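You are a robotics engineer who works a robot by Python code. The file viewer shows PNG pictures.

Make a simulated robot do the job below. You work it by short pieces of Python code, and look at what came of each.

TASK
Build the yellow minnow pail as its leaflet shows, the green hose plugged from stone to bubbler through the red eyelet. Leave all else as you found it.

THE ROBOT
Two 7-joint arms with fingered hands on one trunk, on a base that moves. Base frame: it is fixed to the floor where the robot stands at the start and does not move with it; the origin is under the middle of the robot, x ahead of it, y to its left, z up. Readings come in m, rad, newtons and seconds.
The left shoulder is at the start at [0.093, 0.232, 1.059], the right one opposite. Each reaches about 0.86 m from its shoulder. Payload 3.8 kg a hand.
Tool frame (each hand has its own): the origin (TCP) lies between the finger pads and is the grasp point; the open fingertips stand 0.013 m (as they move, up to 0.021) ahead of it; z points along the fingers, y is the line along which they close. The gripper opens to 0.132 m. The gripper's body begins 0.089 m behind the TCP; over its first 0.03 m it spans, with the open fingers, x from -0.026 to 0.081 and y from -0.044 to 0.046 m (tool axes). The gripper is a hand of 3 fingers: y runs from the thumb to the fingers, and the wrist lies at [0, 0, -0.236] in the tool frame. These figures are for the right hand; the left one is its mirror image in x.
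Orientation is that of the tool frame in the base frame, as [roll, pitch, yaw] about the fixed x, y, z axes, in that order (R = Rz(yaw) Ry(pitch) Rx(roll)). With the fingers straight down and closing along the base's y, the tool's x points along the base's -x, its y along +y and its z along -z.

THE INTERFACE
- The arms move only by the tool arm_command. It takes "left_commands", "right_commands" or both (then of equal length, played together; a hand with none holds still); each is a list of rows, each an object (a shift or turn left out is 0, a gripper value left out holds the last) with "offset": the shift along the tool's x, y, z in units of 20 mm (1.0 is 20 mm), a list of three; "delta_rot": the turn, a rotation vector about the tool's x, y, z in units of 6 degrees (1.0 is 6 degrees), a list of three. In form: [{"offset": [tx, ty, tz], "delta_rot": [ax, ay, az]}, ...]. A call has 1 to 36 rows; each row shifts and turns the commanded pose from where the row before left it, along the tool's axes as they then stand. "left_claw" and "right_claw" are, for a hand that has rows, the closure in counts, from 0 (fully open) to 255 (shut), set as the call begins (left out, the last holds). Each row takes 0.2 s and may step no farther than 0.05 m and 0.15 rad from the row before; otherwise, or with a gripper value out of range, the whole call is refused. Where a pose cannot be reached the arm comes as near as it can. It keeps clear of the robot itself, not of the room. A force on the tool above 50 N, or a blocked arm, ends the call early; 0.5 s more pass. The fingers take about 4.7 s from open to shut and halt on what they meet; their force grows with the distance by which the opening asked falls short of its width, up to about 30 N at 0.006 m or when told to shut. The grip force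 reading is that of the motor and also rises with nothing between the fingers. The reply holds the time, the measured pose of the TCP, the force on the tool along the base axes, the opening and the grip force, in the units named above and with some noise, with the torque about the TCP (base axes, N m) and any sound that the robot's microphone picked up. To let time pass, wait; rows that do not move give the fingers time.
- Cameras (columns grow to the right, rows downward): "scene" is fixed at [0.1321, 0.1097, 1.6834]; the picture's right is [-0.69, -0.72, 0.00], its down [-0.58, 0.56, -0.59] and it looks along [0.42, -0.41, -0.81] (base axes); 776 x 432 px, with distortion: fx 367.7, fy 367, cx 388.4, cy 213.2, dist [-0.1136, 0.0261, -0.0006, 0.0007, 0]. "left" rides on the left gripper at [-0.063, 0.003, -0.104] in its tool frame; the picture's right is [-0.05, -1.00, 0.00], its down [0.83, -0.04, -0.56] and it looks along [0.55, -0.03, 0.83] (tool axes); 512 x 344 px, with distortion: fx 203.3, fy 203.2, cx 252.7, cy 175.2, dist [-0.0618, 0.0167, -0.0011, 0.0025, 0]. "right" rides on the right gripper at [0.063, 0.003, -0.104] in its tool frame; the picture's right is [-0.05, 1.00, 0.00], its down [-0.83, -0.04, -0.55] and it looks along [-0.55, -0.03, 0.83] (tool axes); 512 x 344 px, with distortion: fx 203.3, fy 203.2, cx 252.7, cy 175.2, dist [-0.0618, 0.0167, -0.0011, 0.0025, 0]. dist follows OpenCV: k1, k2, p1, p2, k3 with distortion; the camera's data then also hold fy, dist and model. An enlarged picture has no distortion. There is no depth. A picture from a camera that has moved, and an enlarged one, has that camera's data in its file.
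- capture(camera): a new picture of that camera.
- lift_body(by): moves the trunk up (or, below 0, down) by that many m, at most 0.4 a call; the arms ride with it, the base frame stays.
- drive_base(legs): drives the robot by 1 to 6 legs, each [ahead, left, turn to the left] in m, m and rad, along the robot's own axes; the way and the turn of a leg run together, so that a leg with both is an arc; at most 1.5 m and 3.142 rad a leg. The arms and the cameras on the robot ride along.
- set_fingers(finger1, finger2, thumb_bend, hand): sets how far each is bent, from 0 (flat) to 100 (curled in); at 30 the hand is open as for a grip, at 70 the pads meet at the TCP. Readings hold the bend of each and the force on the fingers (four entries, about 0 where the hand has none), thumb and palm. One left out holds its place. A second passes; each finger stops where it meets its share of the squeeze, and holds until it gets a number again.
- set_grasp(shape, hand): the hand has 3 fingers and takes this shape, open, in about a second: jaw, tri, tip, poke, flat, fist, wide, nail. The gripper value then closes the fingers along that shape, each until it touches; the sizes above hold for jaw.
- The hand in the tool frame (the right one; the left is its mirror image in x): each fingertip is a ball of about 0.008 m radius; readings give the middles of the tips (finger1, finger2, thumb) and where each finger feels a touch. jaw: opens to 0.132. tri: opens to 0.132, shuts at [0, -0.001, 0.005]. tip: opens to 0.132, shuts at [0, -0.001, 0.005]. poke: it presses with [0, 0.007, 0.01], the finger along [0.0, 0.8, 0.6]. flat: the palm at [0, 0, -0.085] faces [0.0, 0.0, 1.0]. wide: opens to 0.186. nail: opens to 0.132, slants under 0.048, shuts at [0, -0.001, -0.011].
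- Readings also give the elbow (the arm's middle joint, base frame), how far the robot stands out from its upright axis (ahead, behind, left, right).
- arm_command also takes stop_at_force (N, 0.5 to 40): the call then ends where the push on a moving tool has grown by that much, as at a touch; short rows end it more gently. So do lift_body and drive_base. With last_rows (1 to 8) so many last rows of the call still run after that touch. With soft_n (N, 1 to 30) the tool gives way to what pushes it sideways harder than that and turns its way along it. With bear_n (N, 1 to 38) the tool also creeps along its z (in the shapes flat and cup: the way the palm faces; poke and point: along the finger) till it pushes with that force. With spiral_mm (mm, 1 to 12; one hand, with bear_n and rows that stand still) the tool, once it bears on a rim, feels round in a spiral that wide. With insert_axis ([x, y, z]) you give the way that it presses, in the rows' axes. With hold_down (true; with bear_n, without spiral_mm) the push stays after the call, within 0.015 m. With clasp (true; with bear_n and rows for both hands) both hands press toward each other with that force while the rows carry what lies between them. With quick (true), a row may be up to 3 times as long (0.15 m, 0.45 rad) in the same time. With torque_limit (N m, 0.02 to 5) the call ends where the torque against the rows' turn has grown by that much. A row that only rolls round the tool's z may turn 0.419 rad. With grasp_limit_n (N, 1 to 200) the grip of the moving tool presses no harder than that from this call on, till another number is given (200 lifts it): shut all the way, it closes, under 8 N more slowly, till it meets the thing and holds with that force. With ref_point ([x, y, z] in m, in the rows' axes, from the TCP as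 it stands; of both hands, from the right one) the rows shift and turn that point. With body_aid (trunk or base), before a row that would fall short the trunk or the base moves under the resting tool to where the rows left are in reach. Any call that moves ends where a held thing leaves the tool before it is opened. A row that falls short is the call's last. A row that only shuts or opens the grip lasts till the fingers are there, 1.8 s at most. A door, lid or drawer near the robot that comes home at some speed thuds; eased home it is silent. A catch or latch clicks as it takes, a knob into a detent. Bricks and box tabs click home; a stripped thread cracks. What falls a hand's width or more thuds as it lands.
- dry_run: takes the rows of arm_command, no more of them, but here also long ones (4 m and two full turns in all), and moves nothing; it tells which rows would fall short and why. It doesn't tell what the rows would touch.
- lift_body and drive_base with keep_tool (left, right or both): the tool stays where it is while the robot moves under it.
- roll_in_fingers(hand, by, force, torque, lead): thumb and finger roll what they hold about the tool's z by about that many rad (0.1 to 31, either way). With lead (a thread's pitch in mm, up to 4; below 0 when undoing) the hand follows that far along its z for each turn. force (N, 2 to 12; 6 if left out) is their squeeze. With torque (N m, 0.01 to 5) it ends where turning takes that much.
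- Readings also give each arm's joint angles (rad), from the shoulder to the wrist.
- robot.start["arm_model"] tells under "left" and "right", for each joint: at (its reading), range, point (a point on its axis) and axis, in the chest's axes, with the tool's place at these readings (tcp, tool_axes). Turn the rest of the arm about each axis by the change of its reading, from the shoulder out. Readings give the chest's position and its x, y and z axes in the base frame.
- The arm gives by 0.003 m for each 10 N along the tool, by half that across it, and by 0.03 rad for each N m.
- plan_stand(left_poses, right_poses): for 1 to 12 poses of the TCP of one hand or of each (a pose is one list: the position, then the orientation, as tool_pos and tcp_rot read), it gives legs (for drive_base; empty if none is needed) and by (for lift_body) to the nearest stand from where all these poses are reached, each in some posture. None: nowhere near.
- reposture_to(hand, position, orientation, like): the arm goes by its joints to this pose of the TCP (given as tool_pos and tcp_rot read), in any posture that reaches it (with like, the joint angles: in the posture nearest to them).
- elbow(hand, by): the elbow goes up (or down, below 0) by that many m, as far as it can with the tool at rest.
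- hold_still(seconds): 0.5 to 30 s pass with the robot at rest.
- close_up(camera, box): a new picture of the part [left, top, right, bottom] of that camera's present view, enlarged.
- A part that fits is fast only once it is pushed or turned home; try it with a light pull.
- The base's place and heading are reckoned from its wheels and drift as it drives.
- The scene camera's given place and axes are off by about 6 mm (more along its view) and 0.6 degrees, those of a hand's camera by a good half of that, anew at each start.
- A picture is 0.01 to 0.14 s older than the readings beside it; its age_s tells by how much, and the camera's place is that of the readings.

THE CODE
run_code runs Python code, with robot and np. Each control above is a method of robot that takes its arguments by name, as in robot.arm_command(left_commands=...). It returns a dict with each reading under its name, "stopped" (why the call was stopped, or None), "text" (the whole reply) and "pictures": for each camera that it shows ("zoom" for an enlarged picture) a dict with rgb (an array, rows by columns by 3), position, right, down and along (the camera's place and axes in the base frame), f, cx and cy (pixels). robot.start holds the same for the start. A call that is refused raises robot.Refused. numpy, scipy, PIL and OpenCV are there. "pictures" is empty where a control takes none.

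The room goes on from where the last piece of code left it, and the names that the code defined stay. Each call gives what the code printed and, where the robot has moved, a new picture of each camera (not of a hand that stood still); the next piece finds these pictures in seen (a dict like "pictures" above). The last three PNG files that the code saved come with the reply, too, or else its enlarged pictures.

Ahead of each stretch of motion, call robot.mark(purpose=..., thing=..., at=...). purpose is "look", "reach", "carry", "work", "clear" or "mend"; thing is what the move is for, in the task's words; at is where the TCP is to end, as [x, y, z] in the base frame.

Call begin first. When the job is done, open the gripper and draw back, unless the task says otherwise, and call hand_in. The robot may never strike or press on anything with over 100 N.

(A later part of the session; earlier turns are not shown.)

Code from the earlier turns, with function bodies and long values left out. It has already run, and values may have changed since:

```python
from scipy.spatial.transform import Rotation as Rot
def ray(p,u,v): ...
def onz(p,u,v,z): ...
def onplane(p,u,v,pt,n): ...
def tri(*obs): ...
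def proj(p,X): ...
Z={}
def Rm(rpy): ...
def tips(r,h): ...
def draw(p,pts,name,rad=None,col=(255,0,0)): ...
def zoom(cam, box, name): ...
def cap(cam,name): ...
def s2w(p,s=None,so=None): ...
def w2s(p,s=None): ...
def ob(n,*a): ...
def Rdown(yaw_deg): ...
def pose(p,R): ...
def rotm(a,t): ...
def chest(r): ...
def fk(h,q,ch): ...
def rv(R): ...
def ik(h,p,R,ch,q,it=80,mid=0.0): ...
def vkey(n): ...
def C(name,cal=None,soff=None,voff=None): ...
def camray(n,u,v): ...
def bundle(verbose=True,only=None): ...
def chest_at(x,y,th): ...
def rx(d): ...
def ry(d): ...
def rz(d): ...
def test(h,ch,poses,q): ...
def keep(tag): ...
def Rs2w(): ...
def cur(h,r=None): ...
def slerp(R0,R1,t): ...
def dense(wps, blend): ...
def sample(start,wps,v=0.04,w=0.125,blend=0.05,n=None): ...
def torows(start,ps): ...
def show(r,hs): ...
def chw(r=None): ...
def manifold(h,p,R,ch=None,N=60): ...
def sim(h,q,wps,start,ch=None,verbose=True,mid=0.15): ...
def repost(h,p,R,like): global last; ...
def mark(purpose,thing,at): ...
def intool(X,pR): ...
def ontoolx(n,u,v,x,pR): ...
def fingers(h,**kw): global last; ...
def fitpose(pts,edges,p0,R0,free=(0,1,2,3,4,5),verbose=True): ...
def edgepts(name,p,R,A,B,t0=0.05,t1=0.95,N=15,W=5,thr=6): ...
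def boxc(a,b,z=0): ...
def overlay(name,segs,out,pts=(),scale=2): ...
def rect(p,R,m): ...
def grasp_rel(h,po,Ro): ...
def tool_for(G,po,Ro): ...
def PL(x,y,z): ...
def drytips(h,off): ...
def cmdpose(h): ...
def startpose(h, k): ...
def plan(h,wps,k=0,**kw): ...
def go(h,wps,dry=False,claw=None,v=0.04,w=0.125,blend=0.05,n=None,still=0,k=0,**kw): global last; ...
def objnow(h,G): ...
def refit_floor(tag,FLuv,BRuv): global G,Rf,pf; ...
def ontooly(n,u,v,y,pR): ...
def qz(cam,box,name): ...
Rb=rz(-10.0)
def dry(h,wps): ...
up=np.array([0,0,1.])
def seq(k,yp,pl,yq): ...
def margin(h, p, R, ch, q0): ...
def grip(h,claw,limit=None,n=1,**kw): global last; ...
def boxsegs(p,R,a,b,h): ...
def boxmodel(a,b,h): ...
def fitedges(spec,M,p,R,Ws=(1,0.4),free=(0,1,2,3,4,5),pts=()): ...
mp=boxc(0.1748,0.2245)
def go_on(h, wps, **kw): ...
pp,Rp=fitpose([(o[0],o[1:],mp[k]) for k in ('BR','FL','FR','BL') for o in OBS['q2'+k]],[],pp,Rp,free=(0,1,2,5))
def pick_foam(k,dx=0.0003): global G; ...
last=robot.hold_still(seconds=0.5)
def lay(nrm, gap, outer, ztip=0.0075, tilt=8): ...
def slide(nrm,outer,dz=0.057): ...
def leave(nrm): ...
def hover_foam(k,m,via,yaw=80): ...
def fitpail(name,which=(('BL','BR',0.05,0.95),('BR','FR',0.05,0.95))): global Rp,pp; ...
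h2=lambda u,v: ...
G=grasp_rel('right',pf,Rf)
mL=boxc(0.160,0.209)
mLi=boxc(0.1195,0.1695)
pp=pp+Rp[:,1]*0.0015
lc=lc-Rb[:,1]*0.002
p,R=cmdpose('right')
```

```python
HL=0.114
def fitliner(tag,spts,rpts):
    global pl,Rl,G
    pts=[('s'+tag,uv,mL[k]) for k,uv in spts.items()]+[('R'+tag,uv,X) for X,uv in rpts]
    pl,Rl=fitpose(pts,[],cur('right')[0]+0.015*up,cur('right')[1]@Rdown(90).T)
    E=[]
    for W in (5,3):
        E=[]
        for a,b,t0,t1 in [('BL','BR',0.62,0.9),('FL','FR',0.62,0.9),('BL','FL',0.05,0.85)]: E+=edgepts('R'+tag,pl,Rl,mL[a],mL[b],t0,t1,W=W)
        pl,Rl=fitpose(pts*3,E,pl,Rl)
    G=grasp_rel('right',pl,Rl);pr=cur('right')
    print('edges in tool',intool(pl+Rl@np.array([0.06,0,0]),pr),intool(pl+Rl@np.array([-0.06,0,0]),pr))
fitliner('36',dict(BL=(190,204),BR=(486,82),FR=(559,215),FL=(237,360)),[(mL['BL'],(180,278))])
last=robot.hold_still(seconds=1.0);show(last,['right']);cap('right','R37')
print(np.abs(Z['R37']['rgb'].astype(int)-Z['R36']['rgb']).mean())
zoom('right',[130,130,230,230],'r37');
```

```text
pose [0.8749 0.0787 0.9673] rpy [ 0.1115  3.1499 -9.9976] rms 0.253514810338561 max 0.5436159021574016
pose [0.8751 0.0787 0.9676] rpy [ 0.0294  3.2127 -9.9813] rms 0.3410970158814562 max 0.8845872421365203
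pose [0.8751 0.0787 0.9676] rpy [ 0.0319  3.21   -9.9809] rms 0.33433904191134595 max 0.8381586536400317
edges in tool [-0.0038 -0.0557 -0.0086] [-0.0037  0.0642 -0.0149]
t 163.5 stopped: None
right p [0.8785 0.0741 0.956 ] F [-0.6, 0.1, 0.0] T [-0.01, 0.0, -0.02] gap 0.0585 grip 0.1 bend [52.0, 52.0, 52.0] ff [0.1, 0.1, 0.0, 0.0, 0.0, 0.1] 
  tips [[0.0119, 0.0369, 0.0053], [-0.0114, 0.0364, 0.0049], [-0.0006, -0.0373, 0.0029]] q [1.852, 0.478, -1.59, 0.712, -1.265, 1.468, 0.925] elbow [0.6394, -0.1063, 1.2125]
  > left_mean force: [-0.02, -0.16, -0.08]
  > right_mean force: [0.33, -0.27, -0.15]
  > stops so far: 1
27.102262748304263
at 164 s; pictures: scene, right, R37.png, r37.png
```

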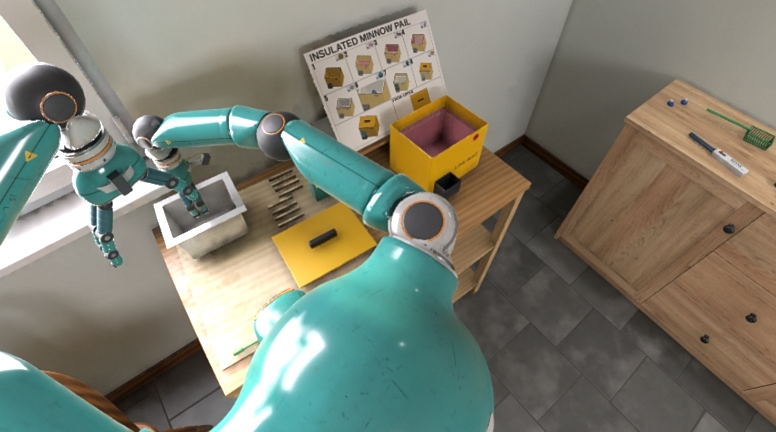

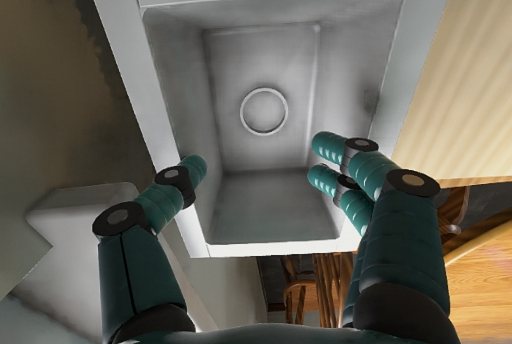

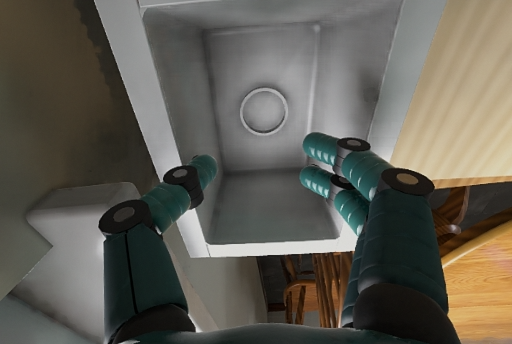

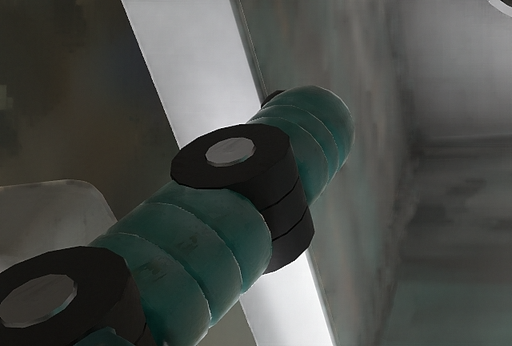

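```python
qz('scene',[140,145,260,260],'s37')
E=[]
for a,b,t0,t1 in [('BL','BR',0.62,0.95),('FL','FR',0.62,0.95),('BL','FL',0.05,0.85)]: E+=edgepts('R37',lc,Rb,mL[a],mL[b],t0,t1,W=9)
pl,Rl=fitpose([],E,lc,Rb,free=(0,1,5))
overlay('s37',rect(pl,Rl,mL),'o1',[],1)
yl=Rot.from_matrix(Rl).as_euler('xyz',degrees=True)[2]
mark('mend','white liner',pl-0.02*up)
go('right',[(pl+0.03*up,Rdown(yl+100)),(pl+0.032*up,Rdown(yl+180))],v=0.02,w=0.135,blend=0.01,grasp_limit_n=200)
last=robot.set_grasp(shape='wide',hand='right');show(last,['right'])
grip('right',92)
```

```text
pose [0.8793 0.0761 0.9426] rpy [ 0.      0.     -9.9418] rms 0.2622021211869782 max 0.6918482259130905
t 166.7 stopped: None
right p [0.8818 0.0759 0.9754] F [0.2, 0.0, 0.2] T [0.01, -0.03, -0.01] gap 0.0715 grip 0.0 bend [48.0, 48.0, 48.0] ff [0.0, 0.0, 0.0, 0.0, 0.0, 0.0] 
  tips [[0.0123, 0.0443, 0.0049], [-0.0114, 0.0442, 0.0048], [-0.0003, -0.0448, 0.0042]] q [1.855, 0.454, -1.503, 0.646, -1.333, 1.538, -0.679] elbow [0.6366, -0.095, 1.2129]
  > right joints allow a turn about the tool's z of: [3.665, -2.269]
  > stops so far: 1
  err mm [ 2.4944 -0.2544  0.8309] deg [-0.2398  0.1576  0.318 ] track [ 2.4944 -0.2544  0.8309]
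t 167.6 stopped: None
right p [0.882  0.0758 0.9756] F [0.2, -0.5, 0.7] T [-0.03, 0.0, -0.04] gap 0.1488 grip 0.2 bend [7.0, 7.0, 33.0] ff [0.0, 0.0, 0.1, 0.1, 0.1, 0.0] 
  tips [[0.0117, 0.0974, -0.0095], [-0.0116, 0.0984, -0.0095], [-0.0002, -0.0964, -0.0105]] q [1.855, 0.454, -1.503, 0.644, -1.333, 1.538, -0.677] elbow [0.6366, -0.095, 1.2129]
  > stops so far: 1
t 169.5 stopped: None
right p [0.8819 0.0758 0.9756] F [0.6, 0.6, -0.5] T [0.03, -0.01, 0.02] gap 0.1148 grip 0.2 bend [35.0, 36.0, 35.0] ff [0.0, 0.0, 0.0, 0.0, 0.0, 0.1] 
  tips [[0.0115, 0.0649, 0.0057], [-0.012, 0.0657, 0.0067], [-0.0003, -0.0659, 0.0051]] q [1.855, 0.454, -1.503, 0.644, -1.333, 1.538, -0.677] elbow [0.6366, -0.095, 1.2129]
  > left_mean force: [0.19, -0.14, 0.0]
  > right_mean force: [0.01, 0.24, 0.17]
  > right joints allow a turn about the tool's z of: [3.665, -2.269]
  > stops so far: 1
at 170 s; pictures: scene, right, o1.png
```

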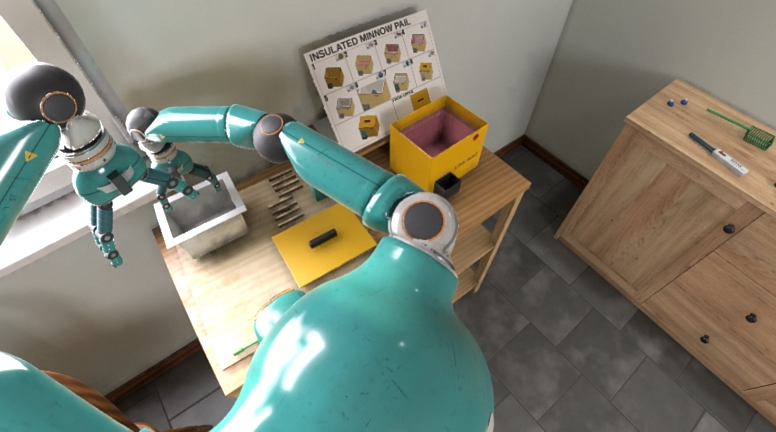

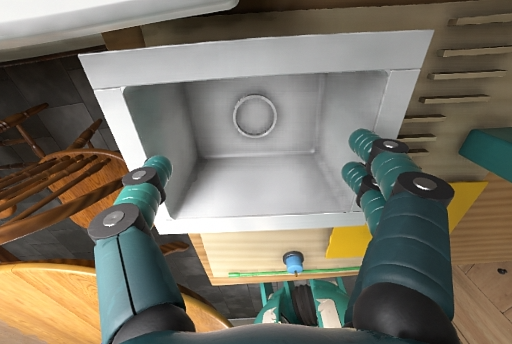

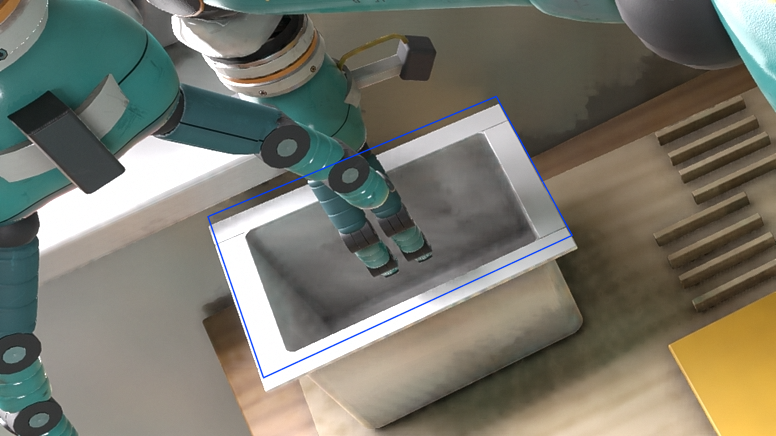

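```python
cap('right','R38')
pl,Rl=fitpose([('R38',(78,55),mL['BL']),('R38',(434,29.5),mL['BR']),('s37',(209,226),mL['BL']),('s37',(501,104),mL['BR']),('s37',(577,248),mL['FR']),('s37',(266,391),mL['FL'])],[],pl,Rl,free=(0,1,5))
qz('right',[60,30,200,130],'r38a');qz('right',[330,10,470,110],'r38b')
for n in ('r38a','r38b'): overlay(n,rect(pl,Rl,mL)+rect(pl,Rl,mLi),'o'+n,[],1)
yl=Rot.from_matrix(Rl).as_euler('xyz',degrees=True)[2]
go('right',[(pl+0.022*up,Rdown(yl+180)),(pl-0.022*up,Rdown(yl+180))],v=0.01,blend=0.004,stop_at_force=4)
```

```text
pose [0.8685 0.0787 0.9426] rpy [  0.       0.     -10.0943] rms 0.5698384099491511 max 1.0194529089053994
t 172.3 stopped: None
right p [0.8685 0.078  0.9208] F [0.4, 0.8, 0.2] T [0.01, 0.0, -0.03] gap 0.1169 grip 0.2 bend [34.0, 34.0, 35.0] ff [0.0, 0.0, 0.1, 0.0, 0.0, 0.1] 
  tips [[0.0118, 0.0666, 0.0054], [-0.0121, 0.0669, 0.005], [0.0004, -0.068, 0.0041]] q [1.775, 0.478, -1.524, 0.777, -1.365, 1.438, -0.593] elbow [0.6416, -0.1108, 1.1896]
  > right joints allow a turn about the tool's z of: [3.665, -2.443]
  > stops so far: 1
  err mm [-0.0068 -0.6998  0.2309] deg [-0.2395  0.1582  0.356 ] track [-0.0068 -0.6998  0.2309]
at 172 s; pictures: scene, right, R38.png, or38a.png, or38b.png
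```

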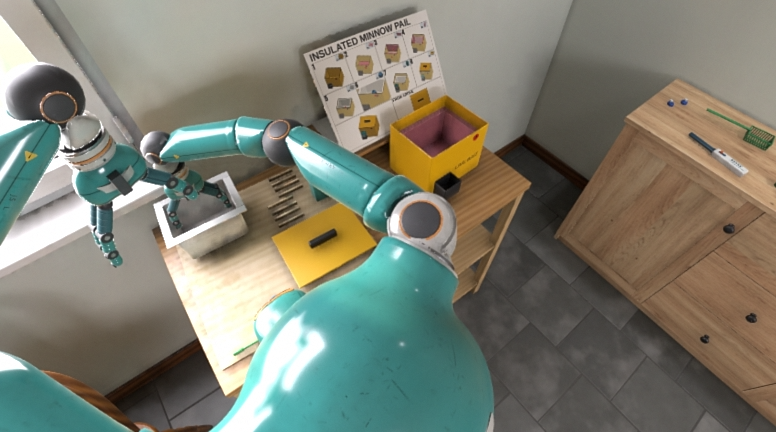

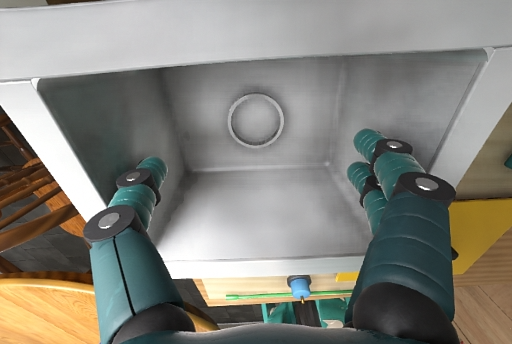

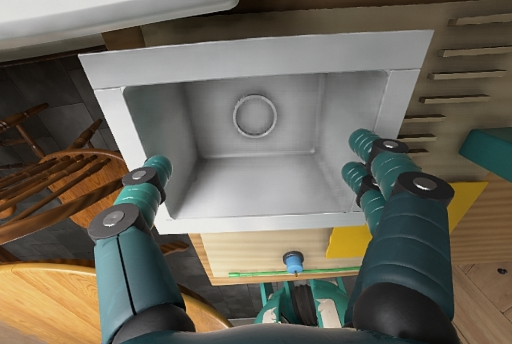

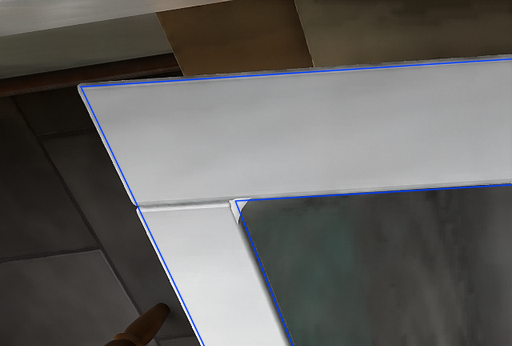

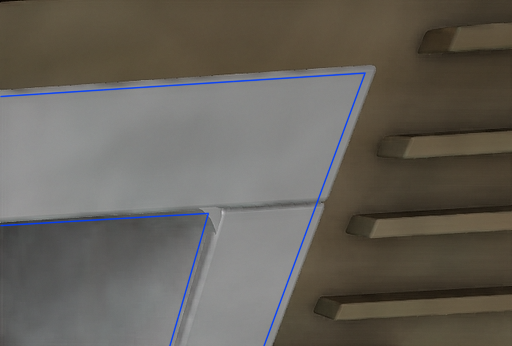

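```python
grip('right',65)
```

```text
t 173.8 stopped: None
right p [0.8684 0.0778 0.9212] F [-0.5, -0.6, 1.5] T [0.01, 0.0, 0.02] gap 0.1347 grip 0.0 bend [28.0, 28.0, 31.0] ff [1.1, 1.3, 0.1, 0.0, 3.1, 0.0] 
  tips [[0.0121, 0.076, 0.0036], [-0.0121, 0.0769, 0.0042], [-0.0005, -0.076, 0.0029]] q [1.777, 0.48, -1.522, 0.778, -1.367, 1.438, -0.592] elbow [0.6416, -0.1108, 1.1896]
  > left_mean force: [-0.13, -0.04, -0.04]
  > right_mean force: [0.13, -0.36, 0.28]
  > right_touch: [[0.0107, 0.0846, 0.0048], [-0.0123, 0.0838, 0.0041], [0.0001, -0.0862, 0.003]]
  > right joints allow a turn about the tool's z of: [3.665, -2.443]
  > stops so far: 1
at 174 s; pictures: scene, right
```

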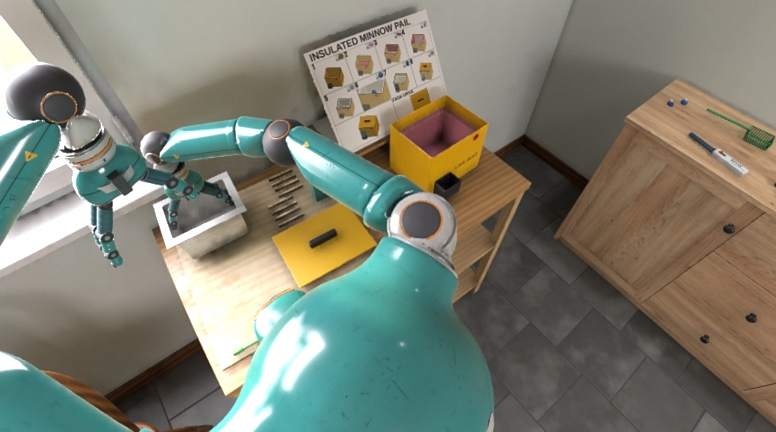

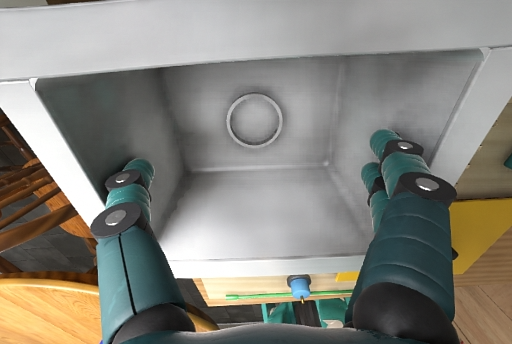

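```python
grip('right',60)
ff=last['right_finger forces']
if 6<ff[4]<32:
    mark('carry','white liner',PL(0,0,-0.062))
    p,R=cmdpose('right')
    go('right',[(p+0.012*up,R)],v=0.005,still=5)
    cap('right','R39')
```

```text
t 176.3 stopped: None
right p [0.8685 0.0778 0.921 ] F [-0.8, -1.0, -0.3] T [0.03, -0.04, 0.0] gap 0.1371 grip 0.0 bend [24.0, 24.0, 31.0] ff [1.2, 0.9, 0.0, 0.0, 2.7, 0.0] 
  tips [[0.0115, 0.0809, 0.0019], [-0.0119, 0.0814, 0.0016], [-0.0005, -0.0722, 0.0039]] q [1.775, 0.482, -1.522, 0.782, -1.365, 1.435, -0.592] elbow [0.6392, -0.1125, 1.1918]
  > left_mean force: [-0.1, -0.03, -0.24]
  > right_mean force: [0.07, 0.08, 0.33]
  > right_touch: [[0.0121, 0.0877, 0.0029], [-0.0119, 0.0879, 0.0021], [-0.0007, -0.0808, 0.0038]]
  > right joints allow a turn about the tool's z of: [3.665, -2.443]
  > stops so far: 1
at 176 s; pictures: scene
```

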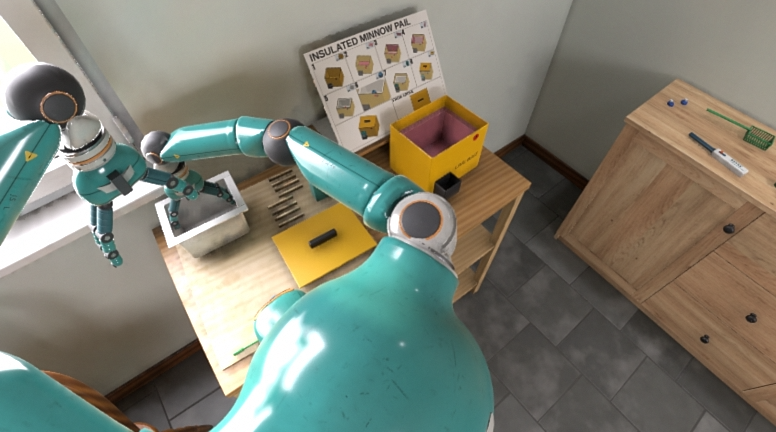

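```python
zoom('right',[70,130,200,260],'r40a');zoom('right',[350,105,480,235],'r40b');zoom('scene',[150,160,250,240],'s40');
```

```text
at 176 s; pictures: r40a.png, r40b.png, s40.png
```

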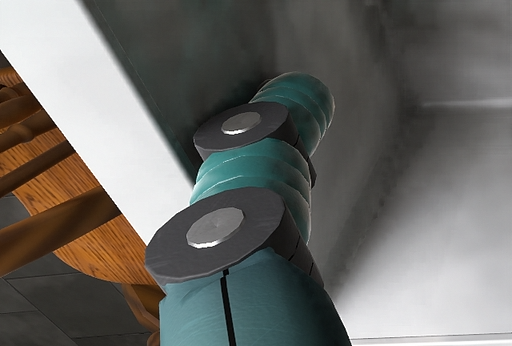

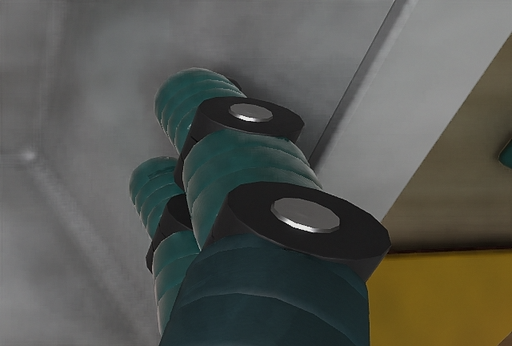

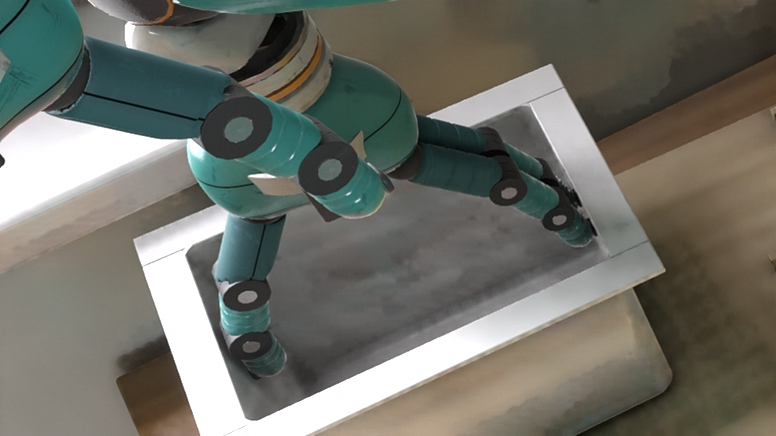

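```python
p,R=cmdpose('right')
go('right',[(p-0.006*up+Rb[:,1]*0.002,R)],v=0.003,claw=54,still=3)
```

```text
t 178.0 stopped: None
right p [0.8684 0.0809 0.9167] F [0.2, -0.7, 2.4] T [0.16, -0.05, -0.06] gap 0.1367 grip 0.1 bend [25.0, 25.0, 31.0] ff [4.3, 3.1, 0.0, 0.0, 8.1, 0.1] 
  tips [[0.0123, 0.0797, 0.0022], [-0.0114, 0.0801, 0.0023], [-0.0007, -0.0728, 0.002]] q [1.772, 0.468, -1.524, 0.763, -1.368, 1.433, -0.599] elbow [0.638, -0.1058, 1.1905]
  > left_mean force: [0.04, -0.06, -0.08]
  > right_mean force: [0.42, -0.78, 2.97]
  > right_touch: [[0.0109, 0.0867, 0.0043], [-0.0121, 0.087, 0.0023], [0.0, -0.0825, 0.0022]]
  > right joints allow a turn about the tool's z of: [3.665, -2.269]
  > stops so far: 1
  err mm [-0.2127  0.4863  1.5667] deg [-0.08    0.0722  0.2382] track [-0.2127  0.4863  1.5667]
at 178 s; pictures: scene, right
```

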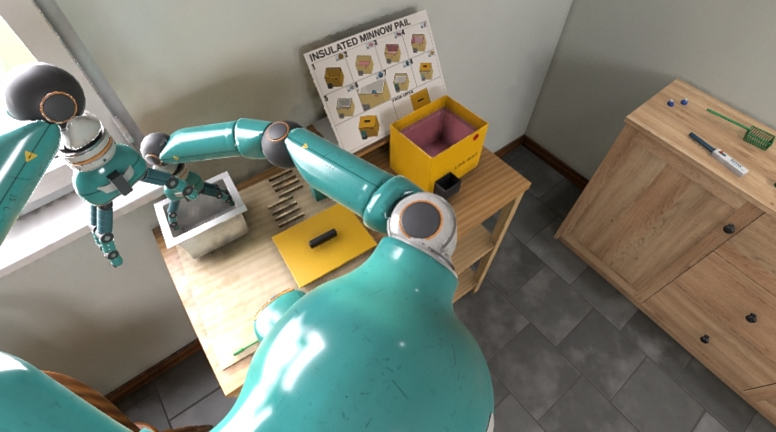

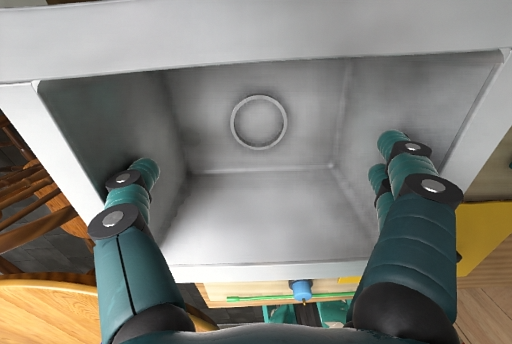

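```python
mark('carry','white liner',PL(0,0,-0.066))
p,R=cmdpose('right')
go('right',[(p+0.013*up,R)],v=0.005,still=2)
cap('right','R41')
last=robot.hold_still(seconds=1.0);show(last,['right'])
cap('right','R42');zoom('scene',[140,145,260,260],'s42')
print(np.abs(Z['R41']['rgb'].astype(int)-Z['R42']['rgb']).mean())
```

```text
t 179.9 stopped: None
right p [0.869  0.0792 0.9272] F [-0.1, 0.4, -0.2] T [0.01, 0.04, 0.02] gap 0.1414 grip 0.0 bend [25.0, 25.0, 31.0] ff [5.4, 4.0, 0.0, 0.1, 9.3, 0.1] 
  tips [[0.0123, 0.0797, 0.0022], [-0.0114, 0.0801, 0.0023], [-0.0007, -0.0728, 0.002]] q [1.787, 0.476, -1.518, 0.766, -1.363, 1.45, -0.597] elbow [0.6383, -0.1082, 1.1935]
  > left_mean force: [0.12, 0.07, 0.13]
  > right_mean force: [0.0, -0.12, -1.56]
  > right_touch: [[0.0115, 0.0862, 0.0021], [-0.0117, 0.0868, 0.0047], [-0.0002, -0.0838, -0.0173]]
  > right joints allow a turn about the tool's z of: [3.665, -2.269]
  > stops so far: 1
  err mm [ 0.2591 -1.2903 -0.6279] deg [-0.2261  0.1715  0.2277] track [ 0.2591 -1.2903 -0.6279]
t 181.1 stopped: None
right p [0.8689 0.0792 0.9269] F [-0.3, -0.1, -2.2] T [-0.02, 0.0, 0.01] gap 0.1363 grip 0.1 bend [24.0, 24.0, 31.0] ff [4.7, 5.3, 0.0, 0.0, 9.9, 0.0] 
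  tips [[0.0116, 0.0806, 0.0019], [-0.0116, 0.0812, 0.0011], [-0.0003, -0.0717, 0.0042]] q [1.787, 0.476, -1.518, 0.766, -1.363, 1.45, -0.597] elbow [0.6383, -0.1082, 1.1935]
  > left_mean force: [0.07, 0.22, -0.05]
  > right_mean force: [-0.02, -0.17, -1.65]
  > right_touch: [[0.0111, 0.0894, 0.0044], [-0.0116, 0.0895, 0.0023], [-0.0002, -0.082, 0.0044]]
  > stops so far: 1
4.287389474321706
at 181 s; pictures: scene, right, R41.png, R42.png, s42.png
```

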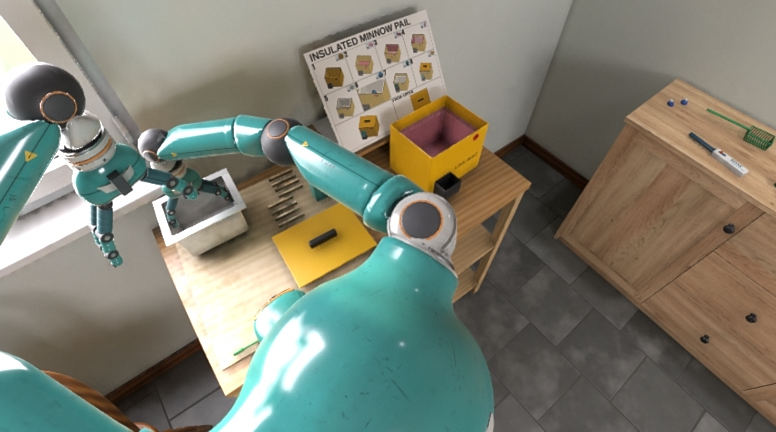

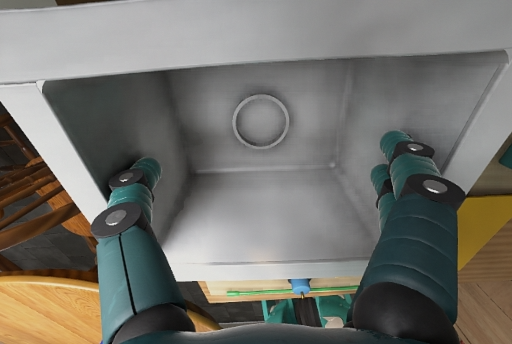

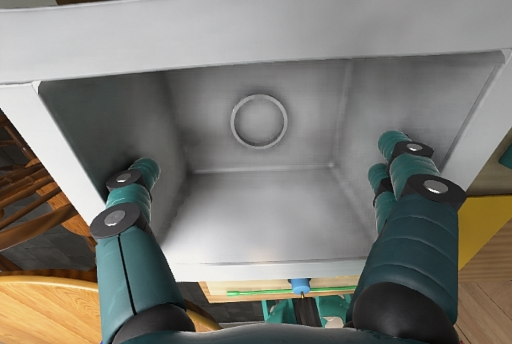

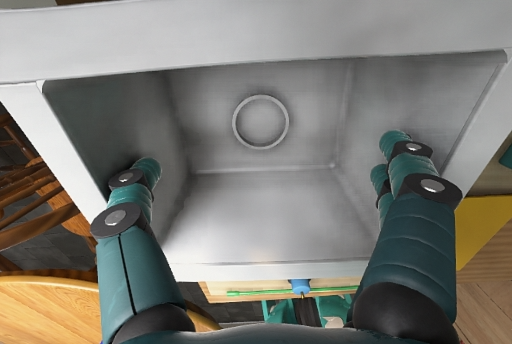

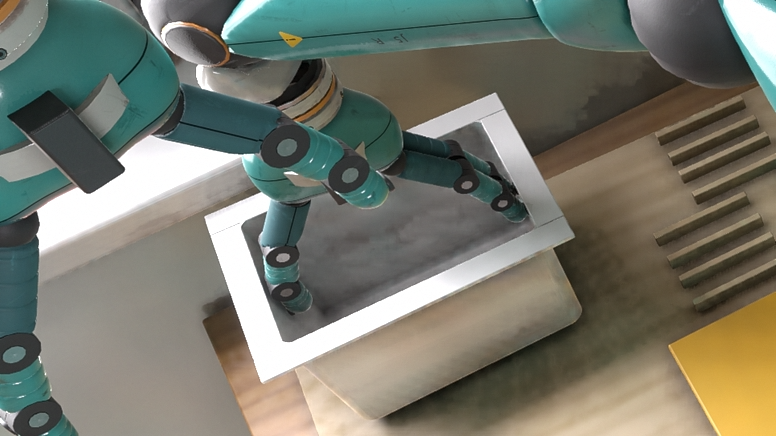

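```python
def fitliner(tag,spts):
    global pl,Rl,G
    pts=[('s'+tag,uv,mL[k]) for k,uv in spts.items()]
    p,R=cur('right');pl,Rl=p+R@G[0],R@G[1]
    for W in (7,3):
        E=[]
        for m,a,b,t0,t1 in [(mLi,'BL','BR',0.05,0.95),(mL,'FL','FR',0.25,0.75),(mLi,'BL','FL',0.05,0.5),(mL,'BL','FL',0.3,0.55),(mL,'BR','FR',0.35,0.6)]: E+=edgepts('R'+tag,pl,Rl,m[a],m[b],t0,t1,W=W)
        pl,Rl=fitpose(pts*4,E,pl,Rl)
    G=grasp_rel('right',pl,Rl);print(G[0]);return E
mL=boxc(0.161,0.2105);mLi=boxc(0.1205,0.170)
G=(np.array([0,0.004,-0.026]),Rdown(180).T)
E=fitliner('42',dict(BL=(204,216),BR=(496,93),FR=(575,237),FL=(261,381)))
overlay('R42',rect(pl,Rl,mL)+rect(pl,Rl,mLi),'o1',E,2)
go('right',[tool_for(G,pl+[-0.02,-0.01,0.14],Rl),tool_for(G,[0.74,-0.25,1.135],rz(-7)),tool_for(G,PL(0,0,HL+0.022),Rp),tool_for(G,PL(0,0,HL-0.02),Rp)],v=0.032,blend=[0.05,0.08,0.012],dry=True);
```

```text
pose [0.8683 0.0771 0.9535] rpy [ -0.3274  -0.1971 -10.0182] rms 0.4245777229077036 max 0.9113419971226722
pose [0.8683 0.0771 0.9535] rpy [ -0.3176  -0.1804 -10.0115] rms 0.42525131009523975 max 0.8890368670126936
[-0.0003  0.0023 -0.0265]
28 rows every row is in reach
right fingertips at the last pose, as now bent (base frame): [[0.62, -0.635, 1.061], [0.596, -0.633, 1.06], [0.619, -0.481, 1.059]]
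at 183 s; pictures: scene, o1.png
```

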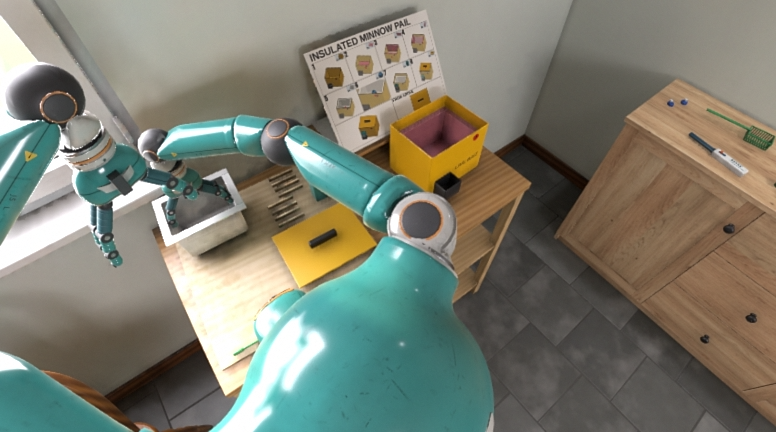

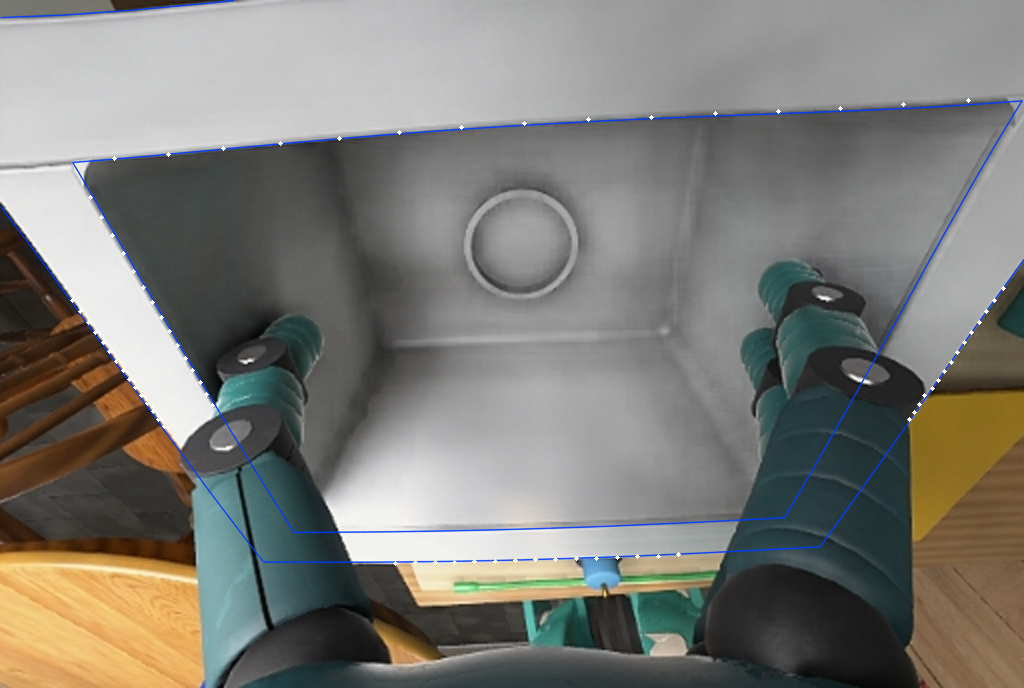

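```python
cap('right','R43');G0=G
fitliner('43',{})
ok=abs(G[0][2]-G0[0][2])<0.003;G=G0
if ok:
    go('right',[tool_for(G,pl+[-0.02,-0.01,0.14],Rb),tool_for(G,[0.74,-0.25,1.135],rz(-7)),tool_for(G,PL(0,0,HL+0.022),Rp),tool_for(G,PL(0,0,HL-0.02),Rp)],v=0.032,blend=[0.05,0.08,0.012])
    cap('right','R44');zoom('scene',[375,55,505,185],'s44')
```

```text
pose [0.8686 0.0783 0.9536] rpy [-0.9851 -0.2083 -9.558 ] rms 0.6307396612385544 max 4.350587280650986
pose [0.8686 0.0785 0.9535] rpy [-0.9855 -0.213  -9.6019] rms 0.3206803977209003 max 1.1502502879075127
[-0.0002  0.0009 -0.0266]
t 191.3 stopped: None
right p [ 0.6147 -0.5561  1.0604] F [-0.4, 0.1, -2.0] T [0.06, -0.02, 0.01] gap 0.1397 grip 0.0 bend [23.0, 23.0, 31.0] ff [13.3, 10.2, 0.0, 0.0, 23.3, 0.0] 
  tips [[0.012, 0.0812, -0.0001], [-0.0115, 0.0815, 0.0013], [-0.0003, -0.0717, 0.0042]] q [1.754, 2.147, -1.625, 1.426, -1.285, 1.62, -1.705] elbow [0.3304, -0.472, 1.2739]
  > right_touch: [[0.0114, 0.0891, 0.0003], [-0.0125, 0.0889, 0.0017], [0.0001, -0.0811, -0.0166]]
  > right joints allow a turn about the tool's z of: [4.712, -1.222]
  > stops so far: 1
  err mm [-0.5698 -0.0892 -1.5915] deg [ 0.0969  0.0429 -0.0121] track [-0.5698 -0.0892 -1.5915]
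at 191 s; pictures: scene, right, R43.png, R44.png, s44.png
```

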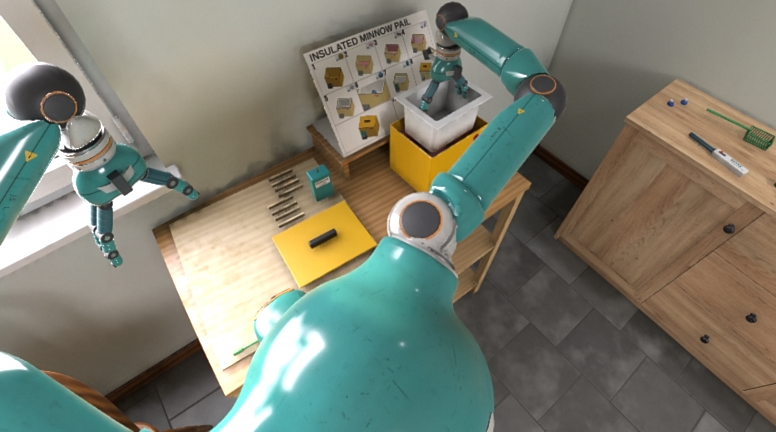

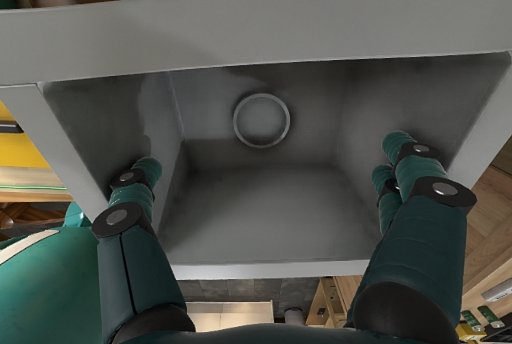

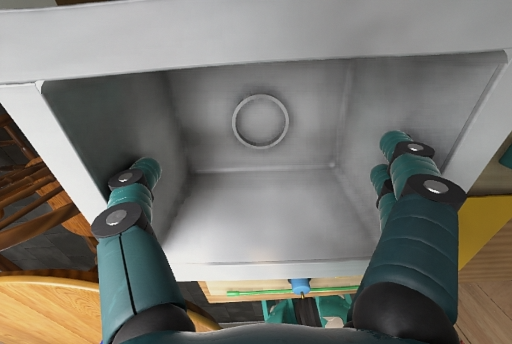

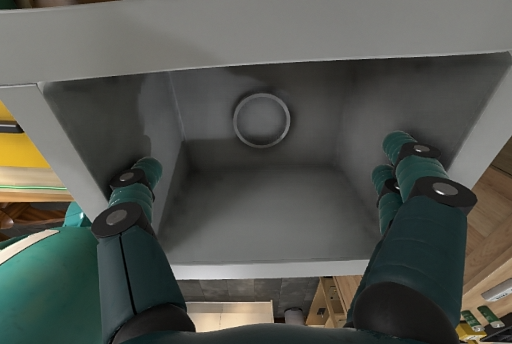

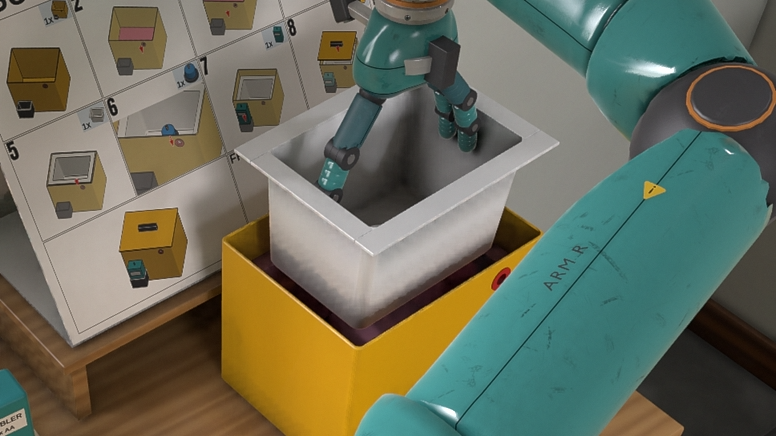

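```python
fitliner('44',dict(BL=(234,149),FR=(560,141),FL=(373,252)))
objnow('right',G)
d=Rp.T@(pl-pp);assert np.abs(d[:2]).max()<0.008
go('right',[tool_for(G,PL(0,0,0.082),Rp),tool_for(G,PL(0,0,-0.044),Rp)],v=0.005,blend=0.003,stop_at_force=3.5)
objnow('right',G);zoom('scene',[380,80,500,195],'s45');
```

```text
pose [ 0.6147 -0.5606  1.0866] rpy [ 0.071  -0.1439 -4.0356] rms 0.7488206090986205 max 3.907509105451441
pose [ 0.6147 -0.5608  1.0868] rpy [-0.1628 -0.3264 -4.0471] rms 0.2834241775136275 max 1.0061291506722734
[ 0.0002  0.0046 -0.0264]
  obj in pail frame [-0.0001 -0.0024  0.0923] [-0.1628 -0.3264  0.1675]
t 197.8 stopped: stopped in row 29 (right hand): the force on the tool changed by as much as was asked; the commanded pose now lies on the row's line, as far along as the tool got
right p [ 0.6165 -0.5528  0.9345] F [-0.5, 0.6, -1.6] T [-0.05, -0.04, 0.0] gap 0.1379 grip 0.0 bend [24.0, 24.0, 32.0] ff [11.4, 15.3, 0.0, 0.0, 26.5, 0.0] 
  tips [[0.0122, 0.0812, 0.0007], [-0.0131, 0.0816, 0.0006], [0.0004, -0.0716, 0.0033]] q [1.649, 2.082, -1.927, 1.503, -1.201, 1.206, -1.703] elbow [0.3497, -0.4695, 1.2712]
  > right_touch: [[0.0109, 0.0875, 0.004], [-0.012, 0.0888, 0.0033], [-0.0001, -0.0822, -0.0171]]
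  > right joints allow a turn about the tool's z of: [4.712, -1.222]
  > stops so far: 1
  > stopped in row 29 (right hand): the force on the tool changed by as much as was asked; the commanded pose now lies on the row's line, as far along as the tool got
  err mm [ 1.7143  0.7985 10.3615] deg [-0.0996  0.0822 -0.0049] track [ 1.7143  0.7985 10.3615]
  obj in pail frame [ 0.0017  0.001  -0.0336] [-0.1054  0.0746 -0.005 ]
at 198 s; pictures: scene, right, s45.png
```

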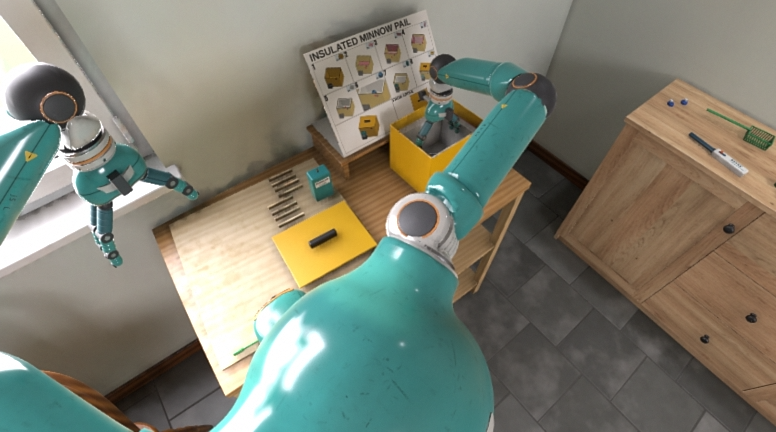

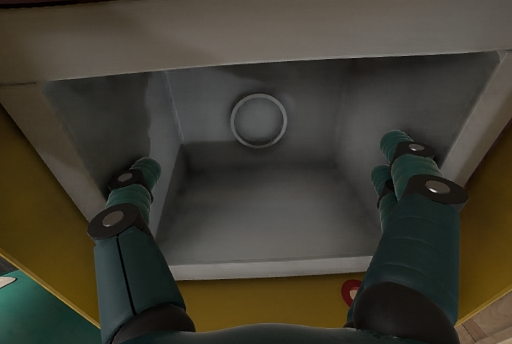

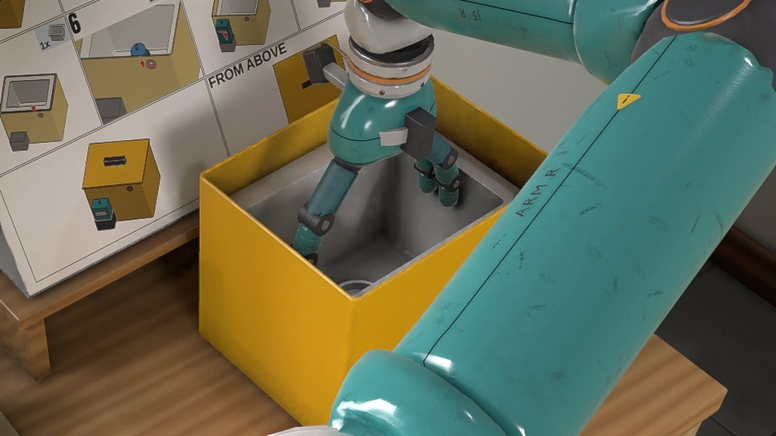

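```python
p,R=cur('right')
go('right',[(p-0.0042*up-Rp[:,0]*0.001,R)],n=3,k=1)
mark('clear','white liner',p+0.12*up)
grip('right',100)
```

```text
t 200.9 stopped: None
right p [ 0.617  -0.5533  0.9321] F [2.1, 1.6, 7.0] T [-0.3, 0.02, -0.03] gap 0.1379 grip 0.1 bend [23.0, 23.0, 32.0] ff [10.6, 16.7, 0.0, 0.0, 25.4, 0.0] 
  tips [[0.0116, 0.0823, 0.0014], [-0.0119, 0.0824, 0.0001], [-0.0002, -0.0712, 0.0045]] q [1.644, 2.079, -1.929, 1.508, -1.206, 1.196, -1.695] elbow [0.3497, -0.4695, 1.2712]
  > right_touch: [[0.0111, 0.089, 0.0045], [-0.0121, 0.0891, 0.0009], [-0.0002, -0.0815, -0.0172]]
  > right joints allow a turn about the tool's z of: [4.712, -1.222]
  > stops so far: 1
  err mm [ 1.4948 -0.576   1.8   ] deg [-0.4277 -0.1977 -0.1101] track [ 1.2889 -0.2144  1.5954]
t 202.4 stopped: None
right p [ 0.6159 -0.554   0.9303] F [-0.5, 0.2, 0.3] T [0.01, 0.0, -0.01] gap 0.1075 grip 0.2 bend [36.0, 37.0, 38.0] ff [0.0, 0.0, 0.0, 0.1, 0.0, 0.0] 
  tips [[0.0122, 0.0635, 0.0054], [-0.0115, 0.0631, 0.0063], [0.0004, -0.0647, 0.0048]] q [1.644, 2.077, -1.936, 1.501, -1.194, 1.194, -1.707] elbow [0.3505, -0.4673, 1.2685]
  > left_mean force: [-0.1, 0.01, -0.13]
  > right_mean force: [0.07, 0.05, 1.11]
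  > right joints allow a turn about the tool's z of: [4.712, -1.222]
  > stops so far: 1
at 202 s; pictures: scene, right
```

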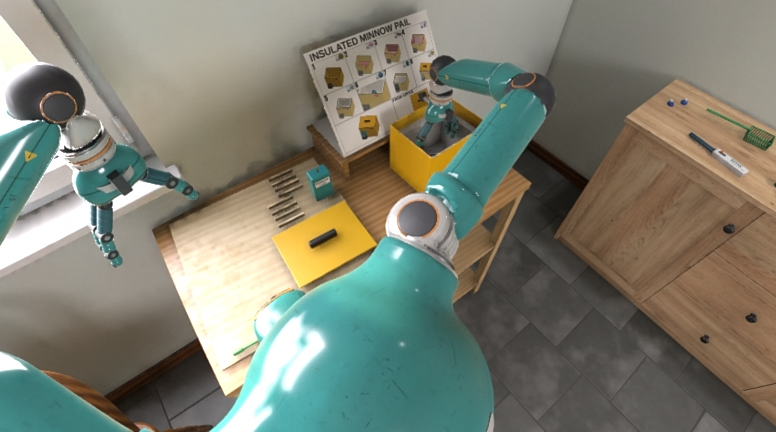

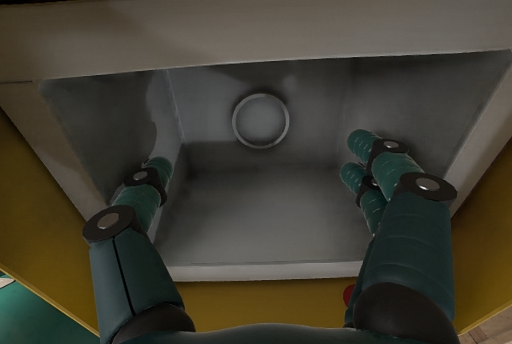

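```python
p,R=cmdpose('right')
go('right',[(np.array([p[0],p[1],1.045]),R)],v=0.03,claw=190)
cap('right','R46')
zoom('right',[275,150,365,235],'r46e')
qz('scene',[380,90,500,205],'s46');overlay('s46',rect(pp,Rp,mp),'o1',[],2)
overlay('R46',rect(pp,Rp,mp)+rect(PL(0,0,-0.037),Rp,mL),'R46',[],2)
```

```text
t 204.1 stopped: None
right p [ 0.6153 -0.551   1.0444] F [0.0, 0.1, -0.3] T [0.04, -0.02, 0.0] gap 0.0433 grip 0.1 bend [58.0, 59.0, 56.0] ff [0.0, 0.1, 0.0, 0.0, 0.0, 0.0] 
  tips [[0.0122, 0.0271, 0.0041], [-0.0119, 0.027, 0.0043], [-0.0002, -0.0289, 0.0025]] q [1.686, 2.15, -1.623, 1.464, -1.255, 1.557, -1.688] elbow [0.3298, -0.4686, 1.2806]
  > right joints allow a turn about the tool's z of: [4.712, -1.222]
  > stops so far: 1
  err mm [ 0.0965  1.2241 -0.6   ] deg [-0.0988  0.0973  0.0331] track [ 0.0965  1.2241 -0.6   ]
at 204 s; pictures: scene, right, r46e.png, o1.png, R46.png
```

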